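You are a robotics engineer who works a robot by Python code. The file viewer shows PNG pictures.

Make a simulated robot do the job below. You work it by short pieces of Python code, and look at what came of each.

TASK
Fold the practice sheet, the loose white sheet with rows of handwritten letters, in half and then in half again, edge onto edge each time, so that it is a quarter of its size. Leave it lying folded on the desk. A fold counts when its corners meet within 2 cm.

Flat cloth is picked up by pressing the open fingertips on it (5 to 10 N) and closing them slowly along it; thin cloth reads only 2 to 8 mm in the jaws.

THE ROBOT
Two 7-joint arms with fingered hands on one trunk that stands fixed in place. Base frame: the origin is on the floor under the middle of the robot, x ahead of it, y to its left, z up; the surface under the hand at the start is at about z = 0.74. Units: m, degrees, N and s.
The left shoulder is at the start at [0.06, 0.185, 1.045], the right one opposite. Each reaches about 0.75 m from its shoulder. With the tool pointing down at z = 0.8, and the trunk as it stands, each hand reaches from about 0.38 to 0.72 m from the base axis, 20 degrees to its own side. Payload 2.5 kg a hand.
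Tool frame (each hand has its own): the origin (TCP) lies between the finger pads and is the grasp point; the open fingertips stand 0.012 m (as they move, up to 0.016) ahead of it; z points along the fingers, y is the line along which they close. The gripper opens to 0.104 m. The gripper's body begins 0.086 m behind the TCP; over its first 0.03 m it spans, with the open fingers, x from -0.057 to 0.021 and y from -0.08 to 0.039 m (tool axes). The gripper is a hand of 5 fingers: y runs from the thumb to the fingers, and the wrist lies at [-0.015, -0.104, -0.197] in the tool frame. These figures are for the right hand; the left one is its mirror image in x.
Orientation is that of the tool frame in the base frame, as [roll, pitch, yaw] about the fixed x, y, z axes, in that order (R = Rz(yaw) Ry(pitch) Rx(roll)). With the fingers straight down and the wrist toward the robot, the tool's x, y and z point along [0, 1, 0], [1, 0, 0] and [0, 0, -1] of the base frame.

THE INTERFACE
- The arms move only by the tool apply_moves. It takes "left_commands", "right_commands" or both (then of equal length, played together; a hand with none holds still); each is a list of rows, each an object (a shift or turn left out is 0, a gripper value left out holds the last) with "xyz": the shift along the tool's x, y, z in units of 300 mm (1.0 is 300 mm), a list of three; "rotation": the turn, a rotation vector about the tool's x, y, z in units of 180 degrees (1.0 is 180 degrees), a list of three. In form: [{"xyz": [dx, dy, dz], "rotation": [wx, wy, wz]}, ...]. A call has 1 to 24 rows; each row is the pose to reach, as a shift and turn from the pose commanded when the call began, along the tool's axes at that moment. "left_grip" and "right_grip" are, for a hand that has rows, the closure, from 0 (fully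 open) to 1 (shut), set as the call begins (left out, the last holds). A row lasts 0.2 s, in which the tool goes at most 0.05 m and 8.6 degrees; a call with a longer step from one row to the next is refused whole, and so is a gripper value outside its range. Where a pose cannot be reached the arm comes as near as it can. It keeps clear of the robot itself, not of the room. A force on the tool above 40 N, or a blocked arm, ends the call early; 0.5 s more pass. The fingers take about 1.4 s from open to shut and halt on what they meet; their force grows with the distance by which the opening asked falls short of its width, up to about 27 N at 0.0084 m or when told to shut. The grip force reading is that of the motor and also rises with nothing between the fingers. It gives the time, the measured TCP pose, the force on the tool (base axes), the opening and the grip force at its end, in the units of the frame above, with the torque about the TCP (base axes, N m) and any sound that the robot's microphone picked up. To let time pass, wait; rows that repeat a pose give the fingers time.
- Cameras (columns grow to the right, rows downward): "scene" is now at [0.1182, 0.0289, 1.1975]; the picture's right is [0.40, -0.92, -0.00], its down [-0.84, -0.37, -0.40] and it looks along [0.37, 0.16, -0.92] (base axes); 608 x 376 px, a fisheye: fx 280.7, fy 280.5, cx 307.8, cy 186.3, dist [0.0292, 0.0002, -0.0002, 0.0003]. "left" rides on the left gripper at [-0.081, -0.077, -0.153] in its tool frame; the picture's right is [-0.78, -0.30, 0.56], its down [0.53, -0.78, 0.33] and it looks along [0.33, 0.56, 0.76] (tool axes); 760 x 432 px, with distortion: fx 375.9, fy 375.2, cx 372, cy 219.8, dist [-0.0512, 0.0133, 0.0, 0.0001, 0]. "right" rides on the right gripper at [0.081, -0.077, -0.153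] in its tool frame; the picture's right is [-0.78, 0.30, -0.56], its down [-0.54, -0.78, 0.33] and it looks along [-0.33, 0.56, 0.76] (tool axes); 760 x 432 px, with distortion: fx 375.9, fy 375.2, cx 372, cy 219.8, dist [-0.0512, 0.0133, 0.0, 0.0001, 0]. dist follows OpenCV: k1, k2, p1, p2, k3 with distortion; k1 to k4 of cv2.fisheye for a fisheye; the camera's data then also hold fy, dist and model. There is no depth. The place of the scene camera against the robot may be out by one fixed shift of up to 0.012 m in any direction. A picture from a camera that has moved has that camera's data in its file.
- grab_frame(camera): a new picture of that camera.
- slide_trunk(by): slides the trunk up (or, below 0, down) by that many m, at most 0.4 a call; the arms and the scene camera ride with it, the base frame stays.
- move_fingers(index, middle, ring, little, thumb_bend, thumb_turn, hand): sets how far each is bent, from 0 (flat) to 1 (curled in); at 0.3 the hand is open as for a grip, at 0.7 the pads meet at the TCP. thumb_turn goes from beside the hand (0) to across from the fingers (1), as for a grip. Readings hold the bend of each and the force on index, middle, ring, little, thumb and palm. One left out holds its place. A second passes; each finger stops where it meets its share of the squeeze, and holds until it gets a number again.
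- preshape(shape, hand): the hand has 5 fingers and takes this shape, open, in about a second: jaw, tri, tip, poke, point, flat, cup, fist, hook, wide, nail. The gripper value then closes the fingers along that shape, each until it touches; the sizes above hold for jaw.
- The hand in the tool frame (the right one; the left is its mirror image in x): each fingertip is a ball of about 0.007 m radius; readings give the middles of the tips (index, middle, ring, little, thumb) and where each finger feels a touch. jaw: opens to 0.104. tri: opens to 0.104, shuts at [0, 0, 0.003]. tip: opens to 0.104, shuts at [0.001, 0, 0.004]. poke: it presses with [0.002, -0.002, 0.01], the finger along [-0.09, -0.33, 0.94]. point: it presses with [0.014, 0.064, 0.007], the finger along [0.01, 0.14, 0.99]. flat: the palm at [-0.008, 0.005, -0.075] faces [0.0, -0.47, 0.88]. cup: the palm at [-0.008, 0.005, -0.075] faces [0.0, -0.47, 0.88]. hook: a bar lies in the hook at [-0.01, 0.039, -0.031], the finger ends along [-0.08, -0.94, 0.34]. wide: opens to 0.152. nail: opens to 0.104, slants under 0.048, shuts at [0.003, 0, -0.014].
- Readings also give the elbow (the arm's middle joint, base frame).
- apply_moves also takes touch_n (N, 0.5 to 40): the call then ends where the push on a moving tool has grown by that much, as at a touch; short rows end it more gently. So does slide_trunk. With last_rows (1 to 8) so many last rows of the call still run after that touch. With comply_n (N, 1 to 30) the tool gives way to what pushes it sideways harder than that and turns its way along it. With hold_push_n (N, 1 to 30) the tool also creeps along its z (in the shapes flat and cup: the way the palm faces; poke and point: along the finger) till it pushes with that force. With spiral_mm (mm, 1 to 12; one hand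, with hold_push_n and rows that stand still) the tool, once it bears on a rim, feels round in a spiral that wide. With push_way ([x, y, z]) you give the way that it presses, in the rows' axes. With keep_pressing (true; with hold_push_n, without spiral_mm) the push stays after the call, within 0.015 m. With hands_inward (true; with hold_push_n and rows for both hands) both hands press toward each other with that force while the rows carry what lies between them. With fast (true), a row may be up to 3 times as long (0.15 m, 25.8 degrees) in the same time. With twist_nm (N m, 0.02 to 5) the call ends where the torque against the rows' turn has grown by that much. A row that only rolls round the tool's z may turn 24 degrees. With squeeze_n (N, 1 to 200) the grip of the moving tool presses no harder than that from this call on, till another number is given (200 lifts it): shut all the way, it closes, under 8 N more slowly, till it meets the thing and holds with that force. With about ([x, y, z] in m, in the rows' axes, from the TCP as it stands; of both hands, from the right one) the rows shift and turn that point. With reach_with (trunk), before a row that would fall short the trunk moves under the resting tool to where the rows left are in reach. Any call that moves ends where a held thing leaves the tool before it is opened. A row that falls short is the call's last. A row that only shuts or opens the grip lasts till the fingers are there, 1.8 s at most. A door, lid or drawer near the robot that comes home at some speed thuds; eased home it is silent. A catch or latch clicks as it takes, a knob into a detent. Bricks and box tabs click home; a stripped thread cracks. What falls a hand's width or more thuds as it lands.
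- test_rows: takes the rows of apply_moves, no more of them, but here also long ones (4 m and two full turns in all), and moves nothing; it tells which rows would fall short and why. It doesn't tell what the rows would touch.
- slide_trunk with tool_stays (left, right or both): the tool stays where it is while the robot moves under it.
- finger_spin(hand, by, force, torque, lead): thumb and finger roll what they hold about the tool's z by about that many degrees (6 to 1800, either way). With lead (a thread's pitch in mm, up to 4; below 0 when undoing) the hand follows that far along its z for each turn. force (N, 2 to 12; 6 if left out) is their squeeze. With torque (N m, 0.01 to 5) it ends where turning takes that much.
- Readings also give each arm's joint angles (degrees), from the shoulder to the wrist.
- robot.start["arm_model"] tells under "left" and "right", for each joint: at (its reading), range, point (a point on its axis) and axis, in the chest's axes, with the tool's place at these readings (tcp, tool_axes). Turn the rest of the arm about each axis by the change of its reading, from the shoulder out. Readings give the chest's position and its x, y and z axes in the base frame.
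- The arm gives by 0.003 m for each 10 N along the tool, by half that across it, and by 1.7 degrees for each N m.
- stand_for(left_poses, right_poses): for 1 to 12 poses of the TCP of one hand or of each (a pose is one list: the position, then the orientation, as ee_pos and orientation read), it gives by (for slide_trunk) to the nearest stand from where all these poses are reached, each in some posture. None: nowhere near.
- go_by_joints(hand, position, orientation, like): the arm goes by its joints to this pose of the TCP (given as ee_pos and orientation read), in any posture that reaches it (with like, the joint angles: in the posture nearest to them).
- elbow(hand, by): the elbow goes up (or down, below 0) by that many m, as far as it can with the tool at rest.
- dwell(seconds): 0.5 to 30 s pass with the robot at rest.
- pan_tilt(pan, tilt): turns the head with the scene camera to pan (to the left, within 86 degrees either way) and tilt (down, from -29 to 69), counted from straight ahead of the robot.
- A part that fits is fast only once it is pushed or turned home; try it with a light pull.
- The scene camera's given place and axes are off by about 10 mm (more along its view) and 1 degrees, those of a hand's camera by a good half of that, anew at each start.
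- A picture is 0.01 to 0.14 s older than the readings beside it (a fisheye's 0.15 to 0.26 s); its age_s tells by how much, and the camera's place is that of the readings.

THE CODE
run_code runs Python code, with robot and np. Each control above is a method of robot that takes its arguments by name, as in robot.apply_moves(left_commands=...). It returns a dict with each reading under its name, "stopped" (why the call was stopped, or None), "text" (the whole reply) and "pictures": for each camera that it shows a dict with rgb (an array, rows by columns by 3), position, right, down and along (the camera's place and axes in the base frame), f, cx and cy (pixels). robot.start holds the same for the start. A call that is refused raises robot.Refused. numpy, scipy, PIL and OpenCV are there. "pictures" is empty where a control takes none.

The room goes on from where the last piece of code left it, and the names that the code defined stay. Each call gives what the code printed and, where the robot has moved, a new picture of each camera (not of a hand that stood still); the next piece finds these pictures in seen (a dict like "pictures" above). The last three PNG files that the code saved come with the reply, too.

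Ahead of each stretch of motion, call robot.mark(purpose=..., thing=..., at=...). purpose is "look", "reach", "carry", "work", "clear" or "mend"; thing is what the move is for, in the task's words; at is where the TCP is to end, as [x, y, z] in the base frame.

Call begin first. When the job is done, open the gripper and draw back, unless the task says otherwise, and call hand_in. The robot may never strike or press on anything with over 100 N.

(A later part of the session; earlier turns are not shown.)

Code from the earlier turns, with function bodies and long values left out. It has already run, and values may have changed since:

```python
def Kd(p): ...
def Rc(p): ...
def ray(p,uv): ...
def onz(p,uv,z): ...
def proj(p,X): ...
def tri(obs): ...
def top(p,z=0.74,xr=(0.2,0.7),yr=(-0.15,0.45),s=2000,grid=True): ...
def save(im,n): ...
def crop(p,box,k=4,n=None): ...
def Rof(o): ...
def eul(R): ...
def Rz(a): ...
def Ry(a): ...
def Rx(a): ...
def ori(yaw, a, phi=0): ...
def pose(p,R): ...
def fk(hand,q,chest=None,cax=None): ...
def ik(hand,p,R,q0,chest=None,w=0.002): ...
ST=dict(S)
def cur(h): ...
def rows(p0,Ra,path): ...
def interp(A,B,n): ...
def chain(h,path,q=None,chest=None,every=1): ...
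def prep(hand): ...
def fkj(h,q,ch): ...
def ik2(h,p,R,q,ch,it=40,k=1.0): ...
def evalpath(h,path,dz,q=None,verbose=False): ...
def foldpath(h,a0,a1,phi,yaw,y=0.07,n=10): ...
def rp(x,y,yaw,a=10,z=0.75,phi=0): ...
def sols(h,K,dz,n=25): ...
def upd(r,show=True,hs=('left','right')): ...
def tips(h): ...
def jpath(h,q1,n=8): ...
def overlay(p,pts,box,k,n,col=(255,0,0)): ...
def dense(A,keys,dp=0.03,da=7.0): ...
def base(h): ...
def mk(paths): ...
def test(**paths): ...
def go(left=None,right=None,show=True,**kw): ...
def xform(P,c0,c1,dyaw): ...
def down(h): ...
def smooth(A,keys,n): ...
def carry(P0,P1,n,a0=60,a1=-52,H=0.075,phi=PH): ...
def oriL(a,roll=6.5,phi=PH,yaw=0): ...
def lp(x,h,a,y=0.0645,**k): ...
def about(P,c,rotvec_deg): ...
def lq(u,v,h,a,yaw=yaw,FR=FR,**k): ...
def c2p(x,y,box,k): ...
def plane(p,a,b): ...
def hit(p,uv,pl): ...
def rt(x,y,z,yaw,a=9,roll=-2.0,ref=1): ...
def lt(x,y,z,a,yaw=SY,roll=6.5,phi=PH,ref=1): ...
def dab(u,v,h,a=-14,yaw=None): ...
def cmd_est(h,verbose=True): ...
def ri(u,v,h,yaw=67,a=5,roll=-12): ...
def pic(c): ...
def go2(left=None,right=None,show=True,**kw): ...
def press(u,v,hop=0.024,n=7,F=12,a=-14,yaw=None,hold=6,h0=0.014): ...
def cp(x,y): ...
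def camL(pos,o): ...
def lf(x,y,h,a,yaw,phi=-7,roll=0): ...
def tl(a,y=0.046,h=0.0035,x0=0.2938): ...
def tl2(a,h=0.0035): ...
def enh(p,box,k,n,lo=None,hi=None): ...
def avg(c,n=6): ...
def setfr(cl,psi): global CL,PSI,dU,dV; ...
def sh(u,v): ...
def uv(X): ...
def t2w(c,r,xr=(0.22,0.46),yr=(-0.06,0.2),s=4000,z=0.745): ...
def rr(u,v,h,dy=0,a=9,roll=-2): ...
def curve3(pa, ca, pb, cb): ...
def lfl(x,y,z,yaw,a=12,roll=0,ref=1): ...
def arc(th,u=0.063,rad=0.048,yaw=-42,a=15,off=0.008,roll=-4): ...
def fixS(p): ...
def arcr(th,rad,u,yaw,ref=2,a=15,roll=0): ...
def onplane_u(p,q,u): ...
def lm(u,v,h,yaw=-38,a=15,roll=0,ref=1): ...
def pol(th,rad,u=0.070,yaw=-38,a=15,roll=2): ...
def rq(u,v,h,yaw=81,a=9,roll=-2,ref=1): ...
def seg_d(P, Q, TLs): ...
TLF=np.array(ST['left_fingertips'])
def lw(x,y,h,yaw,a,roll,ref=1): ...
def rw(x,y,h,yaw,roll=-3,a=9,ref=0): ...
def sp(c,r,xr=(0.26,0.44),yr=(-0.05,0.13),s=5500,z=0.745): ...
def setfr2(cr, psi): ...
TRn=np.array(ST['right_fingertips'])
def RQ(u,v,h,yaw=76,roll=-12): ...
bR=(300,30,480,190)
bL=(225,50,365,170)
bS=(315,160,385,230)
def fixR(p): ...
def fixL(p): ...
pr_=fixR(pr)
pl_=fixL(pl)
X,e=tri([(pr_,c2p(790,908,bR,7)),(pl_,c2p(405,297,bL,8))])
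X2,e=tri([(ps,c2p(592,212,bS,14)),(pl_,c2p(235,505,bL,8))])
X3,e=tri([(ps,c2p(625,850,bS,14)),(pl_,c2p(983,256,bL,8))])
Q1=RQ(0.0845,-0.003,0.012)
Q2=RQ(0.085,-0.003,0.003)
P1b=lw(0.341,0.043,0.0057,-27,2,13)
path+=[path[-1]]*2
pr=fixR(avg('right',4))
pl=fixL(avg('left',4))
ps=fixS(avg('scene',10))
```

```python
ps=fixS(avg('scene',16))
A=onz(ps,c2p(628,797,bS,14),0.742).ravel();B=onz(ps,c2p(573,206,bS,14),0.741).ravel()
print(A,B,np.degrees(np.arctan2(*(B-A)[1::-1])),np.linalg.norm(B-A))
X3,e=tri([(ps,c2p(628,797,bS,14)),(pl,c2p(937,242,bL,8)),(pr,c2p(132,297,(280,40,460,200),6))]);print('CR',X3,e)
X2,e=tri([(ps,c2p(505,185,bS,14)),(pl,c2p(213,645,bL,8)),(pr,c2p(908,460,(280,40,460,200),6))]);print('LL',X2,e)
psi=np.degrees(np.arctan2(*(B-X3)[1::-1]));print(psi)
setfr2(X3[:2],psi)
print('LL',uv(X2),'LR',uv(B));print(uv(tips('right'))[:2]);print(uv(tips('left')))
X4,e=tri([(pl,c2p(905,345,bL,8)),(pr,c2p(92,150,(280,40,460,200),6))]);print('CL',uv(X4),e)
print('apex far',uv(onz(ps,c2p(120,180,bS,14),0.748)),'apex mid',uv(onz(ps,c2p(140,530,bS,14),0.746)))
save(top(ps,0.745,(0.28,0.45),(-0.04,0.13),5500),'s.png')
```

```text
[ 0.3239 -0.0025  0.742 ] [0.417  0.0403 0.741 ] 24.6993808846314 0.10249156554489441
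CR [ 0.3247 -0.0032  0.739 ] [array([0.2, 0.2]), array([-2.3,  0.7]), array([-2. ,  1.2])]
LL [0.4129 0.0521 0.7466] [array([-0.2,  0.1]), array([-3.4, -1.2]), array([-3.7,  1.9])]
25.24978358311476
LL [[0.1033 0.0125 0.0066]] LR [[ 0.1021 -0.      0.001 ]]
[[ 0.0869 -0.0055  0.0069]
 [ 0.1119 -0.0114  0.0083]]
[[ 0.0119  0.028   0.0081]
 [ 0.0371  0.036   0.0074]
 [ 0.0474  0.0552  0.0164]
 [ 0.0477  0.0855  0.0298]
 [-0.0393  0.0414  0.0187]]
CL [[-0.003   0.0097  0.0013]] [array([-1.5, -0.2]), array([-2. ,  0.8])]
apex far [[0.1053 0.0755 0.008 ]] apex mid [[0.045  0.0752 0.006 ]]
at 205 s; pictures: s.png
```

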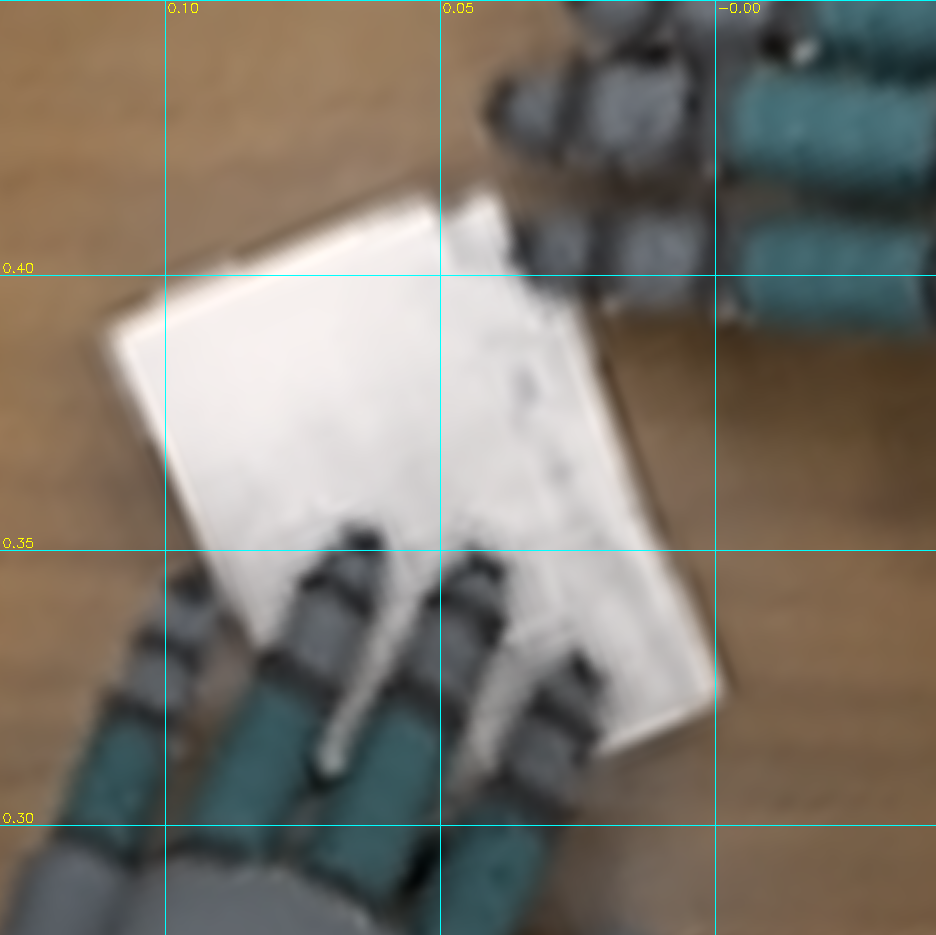

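```python
def balld(P):
    # least distance from the paper ball's centre to a rough model of the flat left hand
    a=TLF[3];b=np.array([0.045,0.02,-0.085]);c=np.array([0.03,-0.05,-0.15]);d=np.array([0.015,-0.104,-0.197])
    pts=np.r_[np.linspace(a,b,10),np.linspace(b,c,10),np.linspace(c,d,10)]@P[1].T+P[0]
    return np.round(np.linalg.norm(pts-np.array([0.34,0.213,0.762]),axis=1).min(),3)
K=[lm(0.0365,0.0345,0.017,-28,13,2),lm(0.060,0.037,0.021,-33,13,2),lm(0.081,0.038,0.017,-37,13,2),lm(0.082,0.038,0.0058,-37,13,2)]
print([balld(k) for k in K]);print(uv(K[-1][0]+TLF@K[-1][1].T))
Kend=lm(0.080,0.024,0.0058,-37,13,2)
print(seg_d(cur('right'),Kend,TLF))
path=[lm(0.0355,0.034,0.011,-27,13,2)]+K[:3]+[lm(0.082,0.038,0.010,-37,13,2),K[3],K[3],K[3]]
test(left=path)
```

```text
[np.float64(0.113), np.float64(0.094), np.float64(0.076), np.float64(0.07)]
[[0.0559 0.0379 0.0076]
 [0.082  0.038  0.0058]
 [0.0967 0.0573 0.0087]
 [0.1044 0.0886 0.0155]
 [0.0088 0.0624 0.0199]]
[0.045 0.032 0.052 0.084 0.066 0.048 0.057 0.087]
every row is in reach
left fingertips at the last pose, as now bent (base frame): [[0.361, 0.055, 0.749], [0.383, 0.068, 0.746], [0.388, 0.09, 0.748], [0.381, 0.123, 0.754], [0.307, 0.058, 0.758]]
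at 205 s; pictures: scene
```

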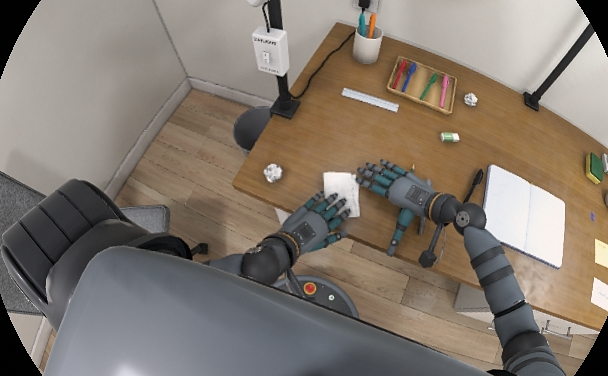

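```python
for a_,ro in((2,13),(5,11),(8,9),(8,11),(10,8),(13,6),(13,9)):
    k=lm(0.082,0.038,0.0058,-37,a_,ro);print(a_,ro,np.round(uv(k[0]+TLF@k[1].T)[:,2],4),np.round(uv(k[0]+TLF@k[1].T)[0],4),balld(k))
```

```text
2 13 [0.0054 0.0058 0.0147 0.0298 0.0195] [0.0558 0.0371 0.0054] 0.092
5 11 [0.0056 0.0058 0.0135 0.0268 0.0189] [0.0558 0.0373 0.0056] 0.087
8 9 [0.0058 0.0058 0.0123 0.0236 0.0181] [0.0558 0.0376 0.0058] 0.082
8 11 [0.005  0.0058 0.013  0.0251 0.0161] [0.0558 0.0376 0.005 ] 0.084
10 8 [0.0058 0.0058 0.0115 0.0218 0.0171] [0.0558 0.0377 0.0058] 0.079
13 6 [0.006  0.0058 0.0102 0.0185 0.0162] [0.0558 0.0379 0.006 ] 0.074
13 9 [0.0048 0.0058 0.0114 0.0207 0.0133] [0.0558 0.0379 0.0048] 0.076
at 205 s; pictures: none, as the robot has not moved
```

```python
def LM(u,v,h,yaw=-37,a=3,roll=12.3): return lm(u,v,h,yaw,a,roll)
path=[LM(0.0355,0.034,0.011,-27,2,13),LM(0.037,0.034,0.018,-28,2,13),LM(0.052,0.035,0.021,-31),LM(0.070,0.036,0.021,-35),LM(0.081,0.037,0.017),LM(0.082,0.037,0.010),LM(0.082,0.037,0.0058),LM(0.082,0.037,0.0058),LM(0.082,0.037,0.0058)]
robot.mark(purpose='reach',thing='top layer of the practice sheet',at=[float(v) for v in path[-1][0]])
r=go2(left=path)
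print(uv(tips('left')));print(uv(tips('right'))[:2],ST['right_wrist_force'])
bR2=(280,20,480,190)
pr=fixR(avg('right',4));pl=fixL(avg('left',4));ps=fixS(avg('scene',10))
enh(pr,bR2,6,'r.png');enh(pl,(220,60,400,200),6,'l.png');enh(ps,bS,14,'s.png',lo=40)
```

```text
stopped: None t 207.2 chest [0.0017, 0.0003, 1.1691]
left [0.2945, 0.1246, 0.7202] [176.6, -12.4, 52.8] F [-0.7, 0.5, 4.3] w 0.0393 g 0.0 ff [0.1, 0.0, 0.1, 0.0, 0.0, 0.0] q [-16.7, 41.6, -37.4, 122.3, -4.0, -45.5, 17.6]
[[0.0549 0.0352 0.0079]
 [0.0796 0.038  0.0084]
 [0.0948 0.0546 0.0158]
 [0.1009 0.0848 0.0307]
 [0.0064 0.0571 0.0212]]
[[ 0.0907 -0.0048  0.0056]
 [ 0.1137 -0.0101  0.0064]] [-0.8, -0.8, 3.6]
at 207 s; pictures: scene, left, r.png, l.png, s.png
```

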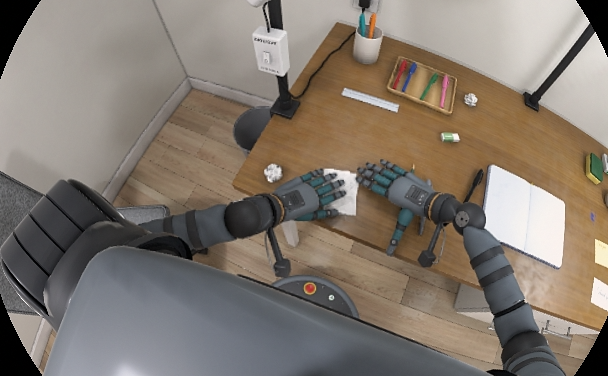

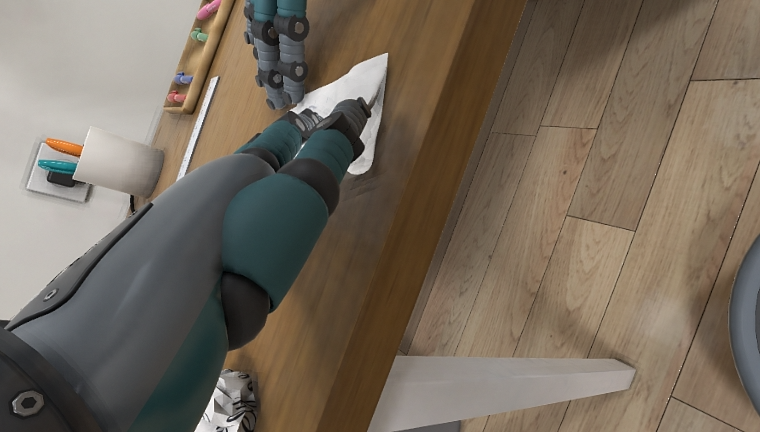

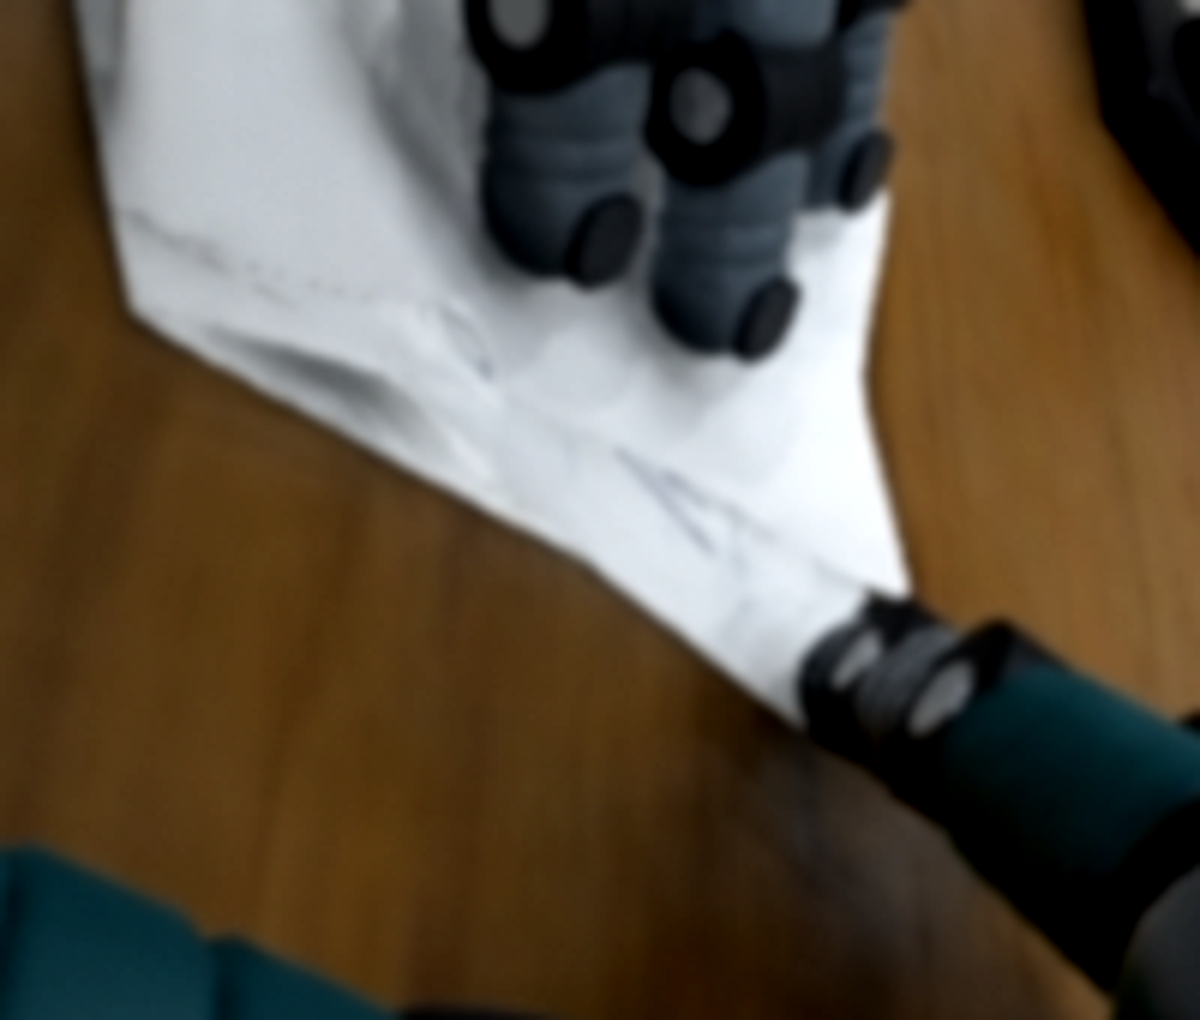

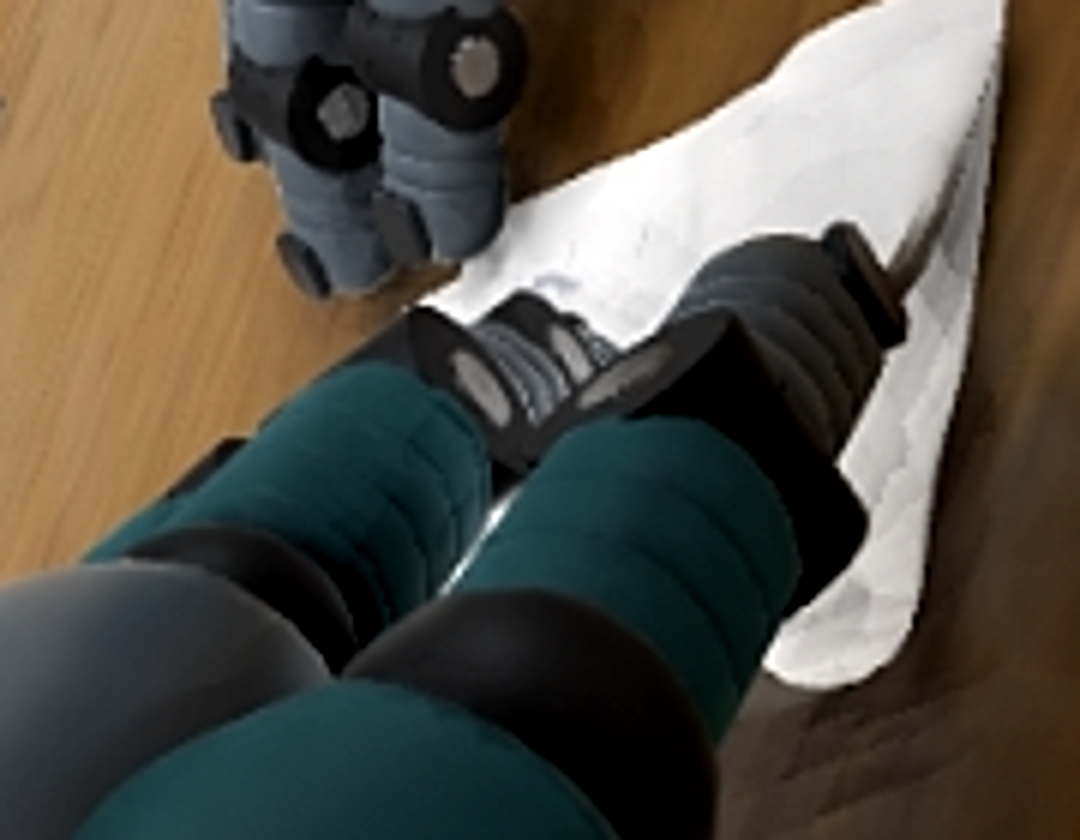

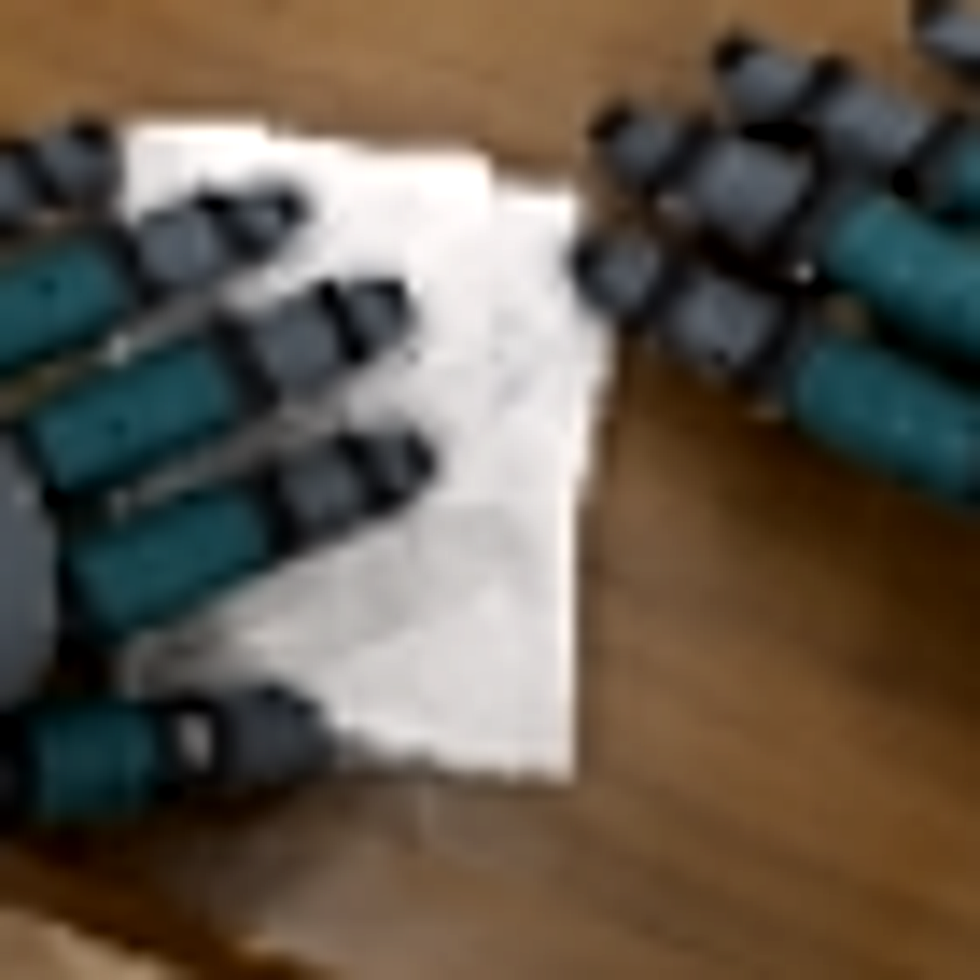

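```python
A=onz(ps,c2p(573,778,bS,14),0.741).ravel();B=onz(ps,c2p(577,190,bS,14),0.741).ravel()
psi=np.degrees(np.arctan2(*(B-A)[1::-1]));print(A,B,psi)
PL0=base('left');PR0=base('right')
setfr2(A[:2],psi)
l0=uv(PL0[0]+PL0[1]@TLF[1])[0];r0=uv(PR0[0]+PR0[1]@TRn[0])[0];print(l0,r0)
PRp=RQ(r0[0],r0[1],-0.002,76,-16)
print(uv(PRp[0]+TRn@PRp[1].T))
lp=[LM(l0[0],l0[1],0.0064)]*2+[LM(l0[0]-0.002*s,l0[1]-0.016*s,0.0064,-37-4*s) for s in np.linspace(1/7,1,7)]
lp+=[lp[-1]]*2
print(seg_d(PRp,lp[-1],TLF))
robot.mark(purpose='work',thing='top layer of the practice sheet',at=[float(v) for v in lp[-1][0]])
r=go2(left=lp,right=[PRp]*len(lp))
print(uv(tips('left')));print(uv(tips('right'))[:2])
pr=fixR(avg('right',4));pl=fixL(avg('left',4));ps=fixS(avg('scene',10))
enh(pr,bR2,6,'r.png');enh(pl,(220,40,420,200),6,'l.png');enh(ps,bS,14,'s.png',lo=40)
```

```text
[0.3239 0.0071 0.741 ] [0.4202 0.0412 0.741 ] 19.534930135751924
[0.0752 0.035  0.0058] [ 0.0841 -0.01    0.    ]
[[ 0.0841 -0.01   -0.002 ]
 [ 0.1098 -0.011   0.003 ]
 [ 0.1199 -0.03    0.0124]
 [ 0.1225 -0.0582  0.0275]
 [-0.0831 -0.0721  0.0161]]
[0.046 0.032 0.051 0.083 0.066 0.047 0.055 0.084]
stopped: None t 210.1 chest [0.0027, 0.0008, 1.1692]
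left [0.3031, 0.1152, 0.7196] [176.9, -12.3, 49.2] F [-0.5, 0.3, 2.1] w 0.04 g 0.1 ff [0.1, 0.1, 0.1, 0.0, 0.0, 0.1] q [-12.5, 41.9, -40.0, 121.0, -0.1, -45.4, 14.1]
right [0.4048, -0.0627, 0.7105] [170.7, 15.8, 165.9] F [0.3, 0.5, 2.8] w 0.1668 g 0.7 ff [0.1, 0.1, 0.0, 0.0, 0.0, 0.1] q [15.5, 35.0, -45.9, 91.5, -114.5, 36.7, 118.1]
[[ 0.0492  0.0172  0.0082]
 [ 0.0749  0.0201  0.0076]
 [ 0.0871  0.0374  0.0146]
 [ 0.092   0.0679  0.0296]
 [-0.0014  0.0366  0.0205]]
[[ 0.0864 -0.0045  0.006 ]
 [ 0.1083 -0.0095  0.0053]]
at 210 s; pictures: scene, right, left, r.png, l.png, s.png
```

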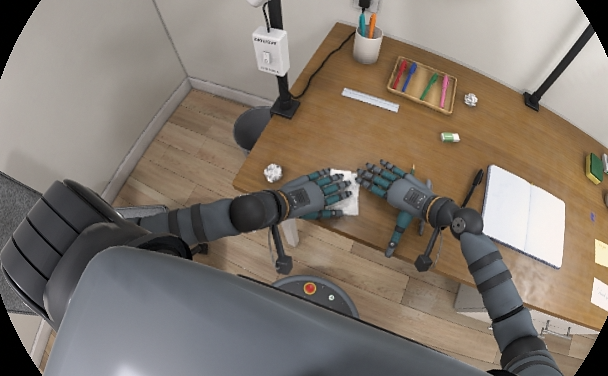

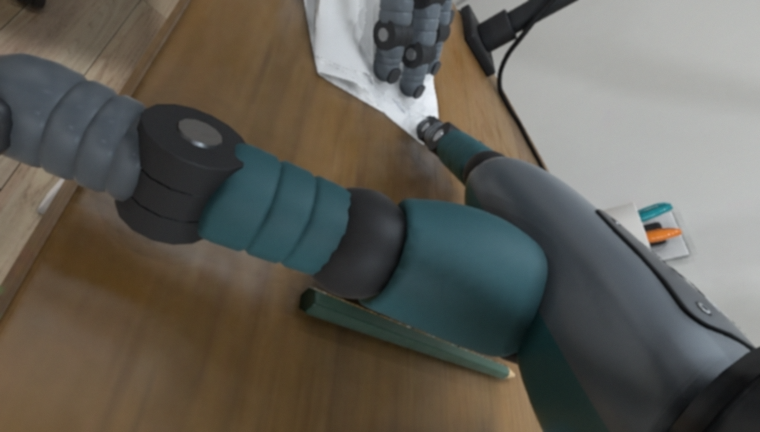

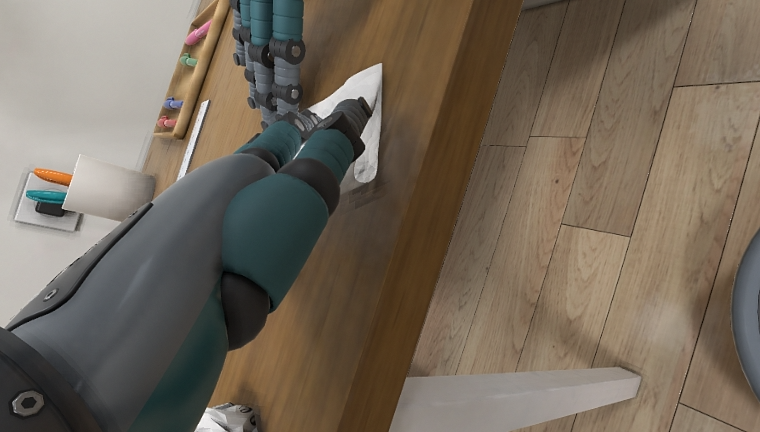

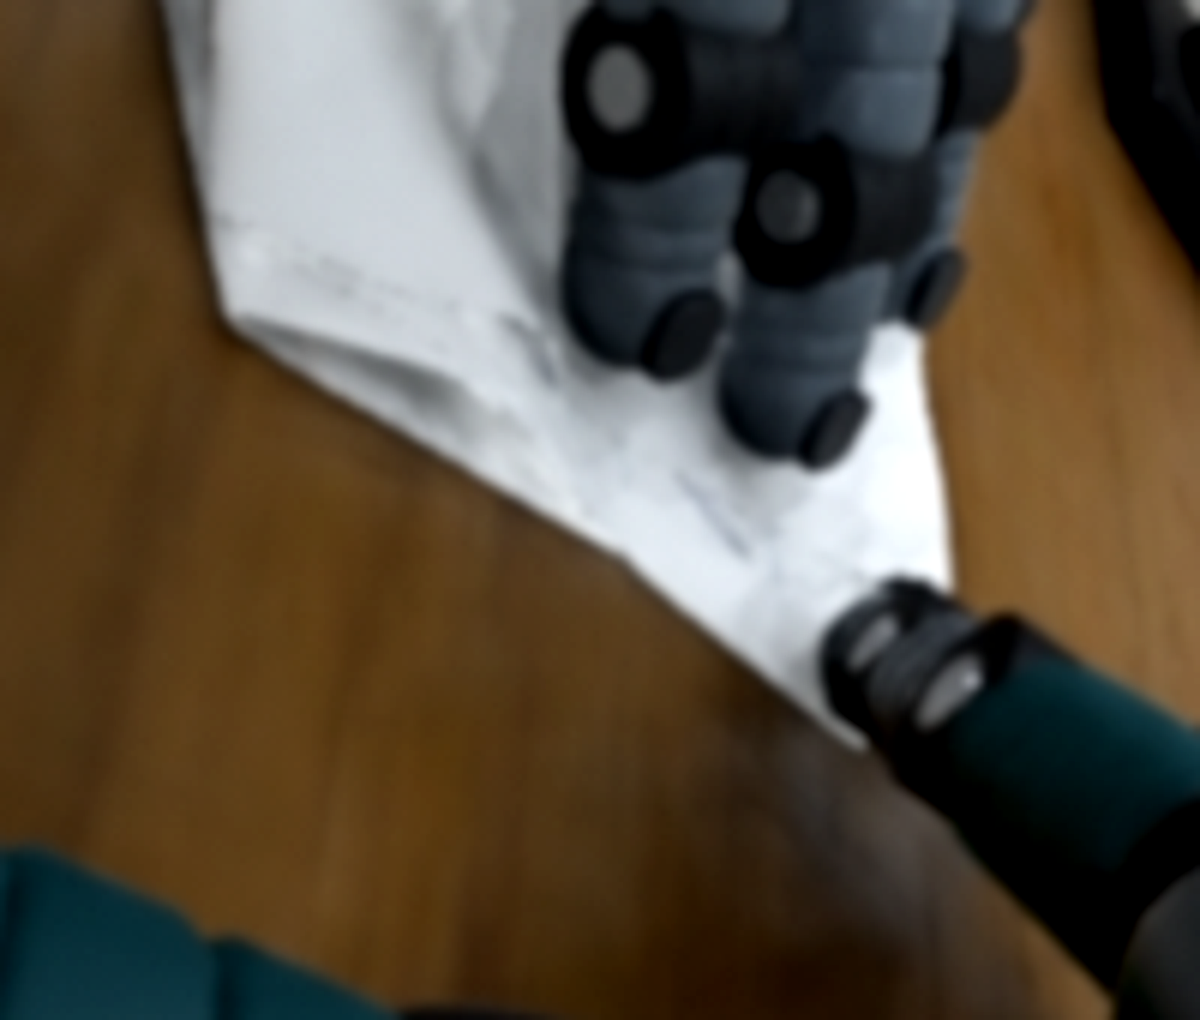

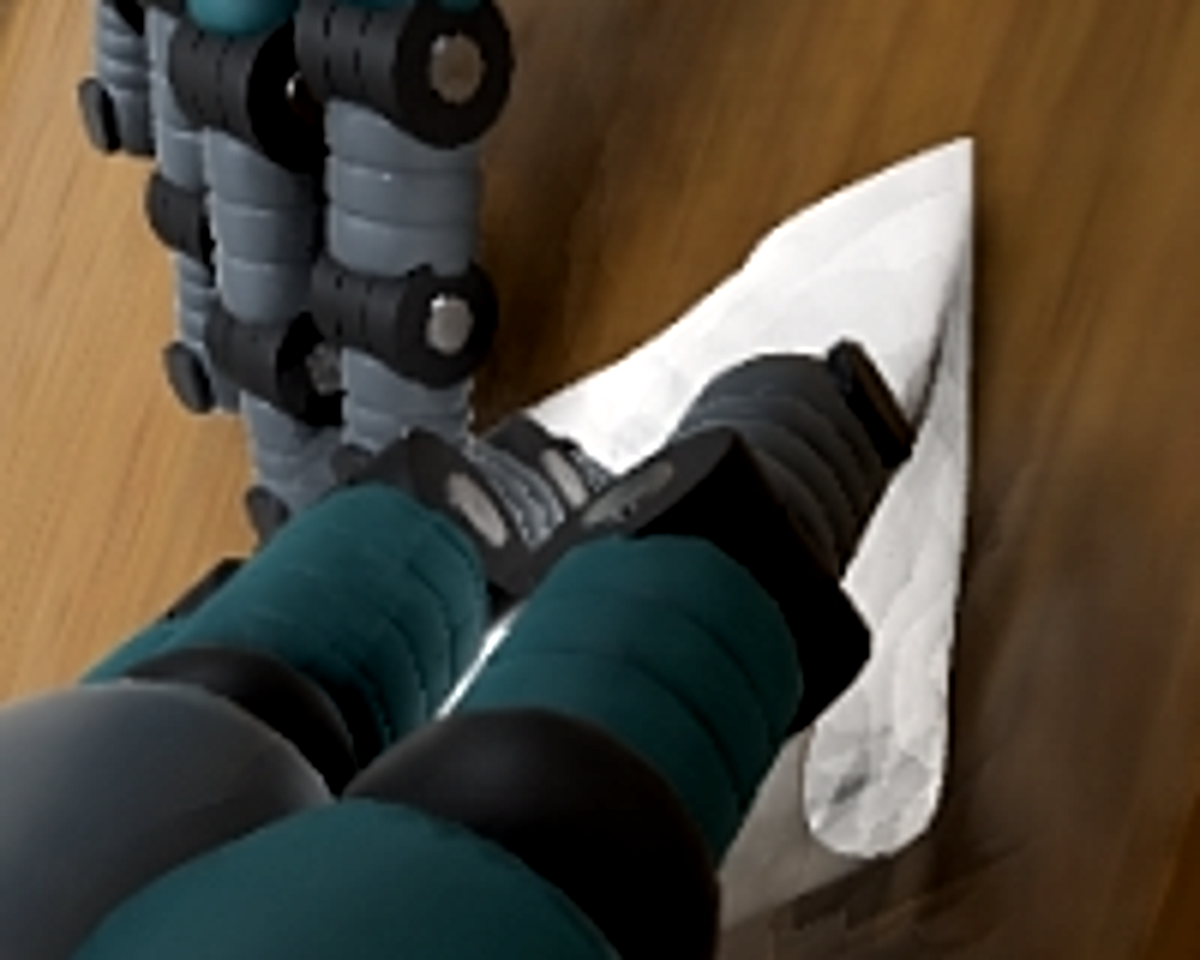

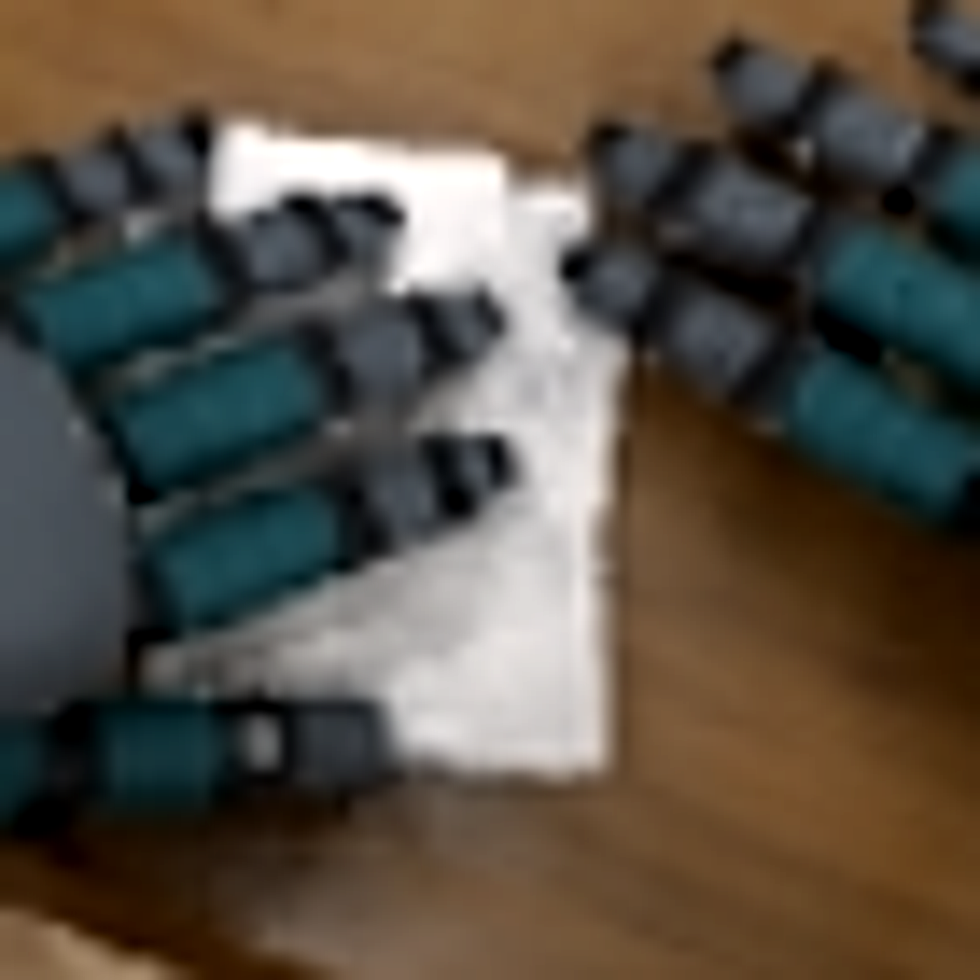

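```python
for k,v in ST.items():
    if 'finger' in k or 'force' in k or 'torque' in k or 'touch' in k: print(k,v)
print(TRn);print(TLF)
ps=fixS(avg('scene',16));pr=fixR(avg('right',8));pl=fixL(avg('left',8))
enh(pr,(295,30,445,160),8,'r.png',lo=120,hi=255);enh(pl,(290,50,400,190),8,'l.png',lo=110,hi=255)
```

```text
left_wrist_force [-0.5, 0.3, 2.1]
left_wrist_torque [-0.25, -0.21, 0.03]
left_grip_force 0.1
left_finger forces [0.1, 0.1, 0.1, 0.0, 0.0, 0.1]
left_fingertips [[-0.0105, 0.0974, -0.0263], [0.0126, 0.1073, -0.0201], [0.0328, 0.0984, -0.0234], [0.0549, 0.075, -0.0352], [-0.0415, 0.0566, -0.0479]]
right_wrist_force [0.3, 0.5, 2.8]
right_wrist_torque [0.26, -0.02, -0.05]
right_grip_force 0.7
right_finger forces [0.1, 0.1, 0.0, 0.0, 0.0, 0.1]
right_fingertips [[0.0105, 0.0973, -0.0245], [-0.0095, 0.1041, -0.0169], [-0.0319, 0.0952, -0.0218], [-0.0531, 0.0749, -0.0347], [0.1074, -0.0434, -0.0881]]
left_mean force [-0.85, 1.21, 3.04]
right_mean force [-0.25, -0.43, 2.77]
left_touch [None, [0.0152, 0.0123, 0.0124], None, None, None]
right_touch [[0.0103, 0.0914, -0.0143], None, None, None, None]
[[ 0.0114  0.0918 -0.0197]
 [-0.0111  0.1048 -0.0164]
 [-0.0319  0.0952 -0.0218]
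 [-0.0531  0.0749 -0.0347]
 [ 0.1074 -0.0434 -0.0881]]
[[-0.0119  0.0954 -0.0248]
 [ 0.0112  0.1066 -0.0195]
 [ 0.0333  0.0971 -0.0239]
 [ 0.0549  0.075  -0.0352]
 [-0.0417  0.056  -0.0476]]
at 210 s; pictures: r.png, l.png
```

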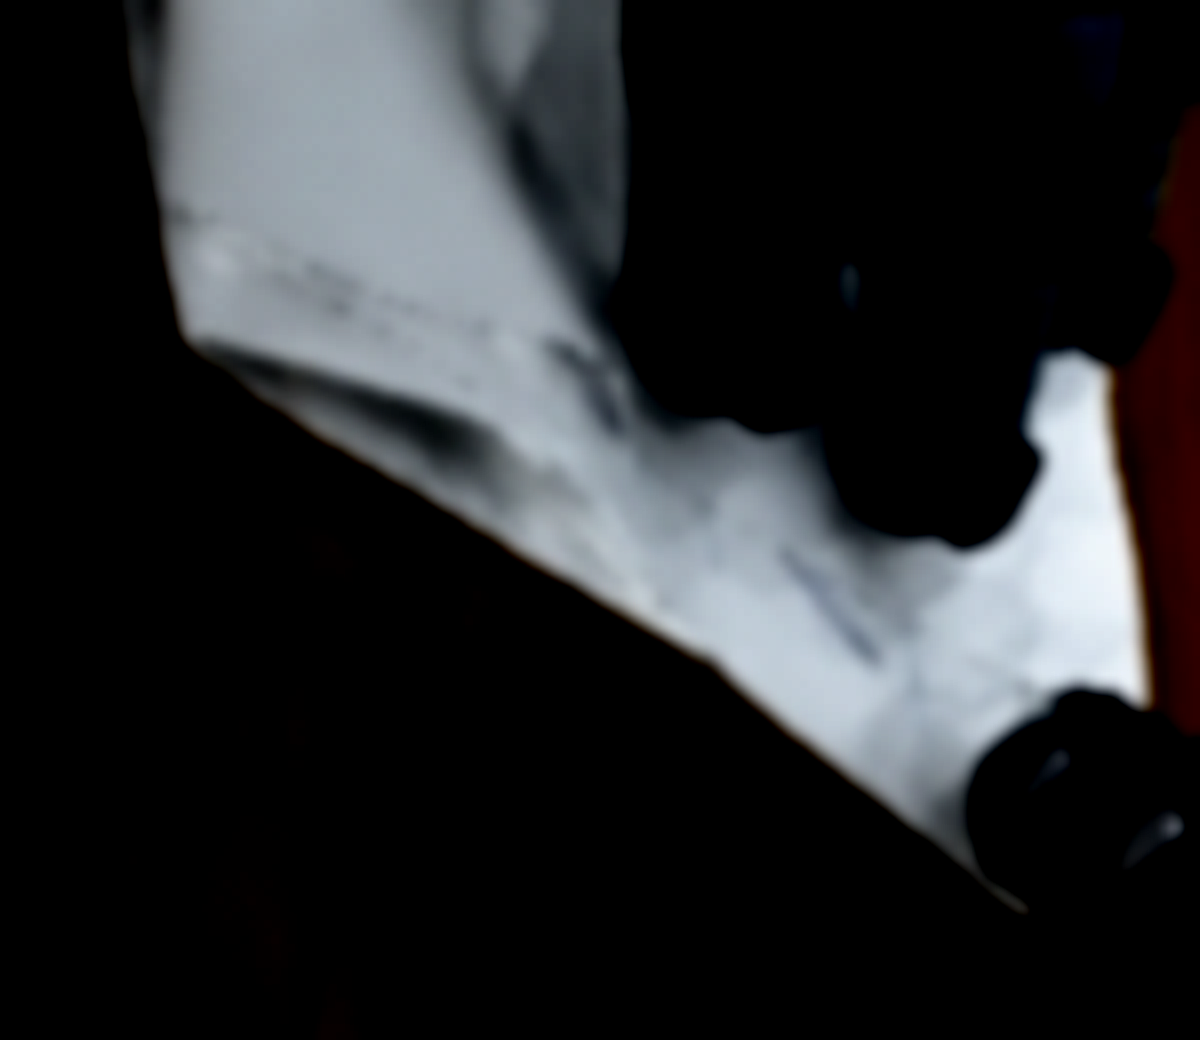

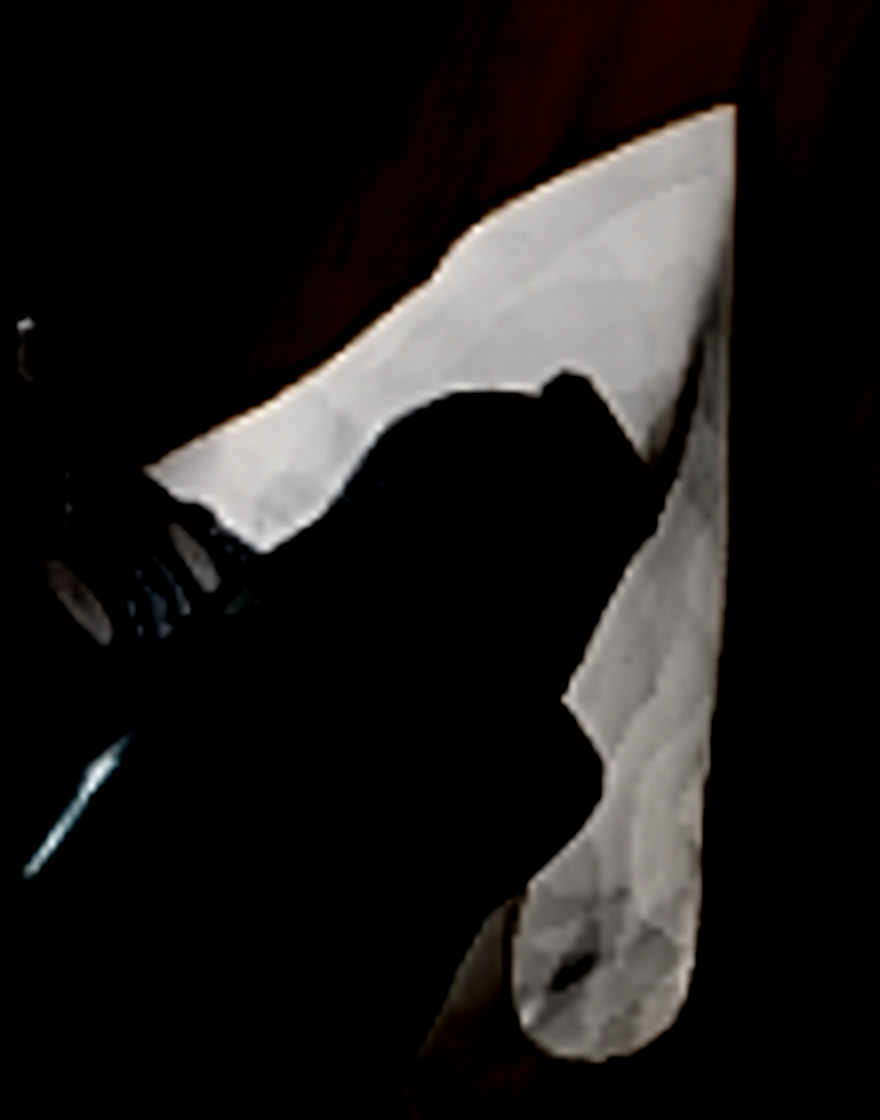

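```python
l1=uv(base('left')[0]+base('left')[1]@TLF[1])[0]
PRp2=RQ(r0[0],r0[1],-0.0045,76,-16)
lp=[LM(l1[0],l1[1]+0.001,0.012,-41),LM(l1[0]+0.002,l1[1]+0.003,0.019,-41),LM(0.085,0.032,0.022,-41),LM(0.093,0.039,0.018,-41),LM(0.094,0.039,0.010,-41),LM(0.094,0.039,0.005,-41)]+[LM(0.094,0.039,0.002,-41)]*3
print(balld(lp[-1]))
robot.mark(purpose='reach',thing='top layer of the practice sheet',at=[float(v) for v in lp[-1][0]])
r=go2(left=lp,right=[PRp2]*len(lp))
print(ST['left_mean force'],ST['right_mean force'])
print(uv(tips('left')));print(uv(tips('right'))[:2])
pr=fixR(avg('right',4));ps=fixS(avg('scene',10))
enh(pr,bR2,6,'r.png');enh(ps,bS,14,'s.png',lo=40)
```

```text
0.079
stopped: None t 212.4 chest [0.0012, 0.0009, 1.1685]
left [0.3175, 0.1416, 0.7179] [175.9, -12.4, 49.2] F [-2.2, 1.3, 6.1] w 0.0392 g 0.1 ff [0.0, 0.1, 0.0, 0.0, 0.0, 0.1] q [-11.4, 46.7, -38.0, 118.5, 5.2, -39.6, 13.5]
right [0.4031, -0.0619, 0.7111] [170.0, 15.8, 165.8] F [-0.5, -0.4, 4.7] w 0.1667 g 0.1 ff [0.4, 0.0, 0.0, 0.0, 0.0, 0.0] q [15.4, 34.9, -46.0, 90.9, -113.0, 36.1, 116.6]
[-1.6, 1.04, 5.97] [-0.9, -0.3, 5.82]
[[0.0682 0.0366 0.0072]
 [0.0953 0.0392 0.0077]
 [0.1081 0.0585 0.0161]
 [0.1137 0.0884 0.0292]
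 [0.0209 0.0575 0.0203]]
[[ 0.0852 -0.0053  0.0072]
 [ 0.1075 -0.0091  0.0072]]
at 212 s; pictures: scene, left, r.png, s.png
```

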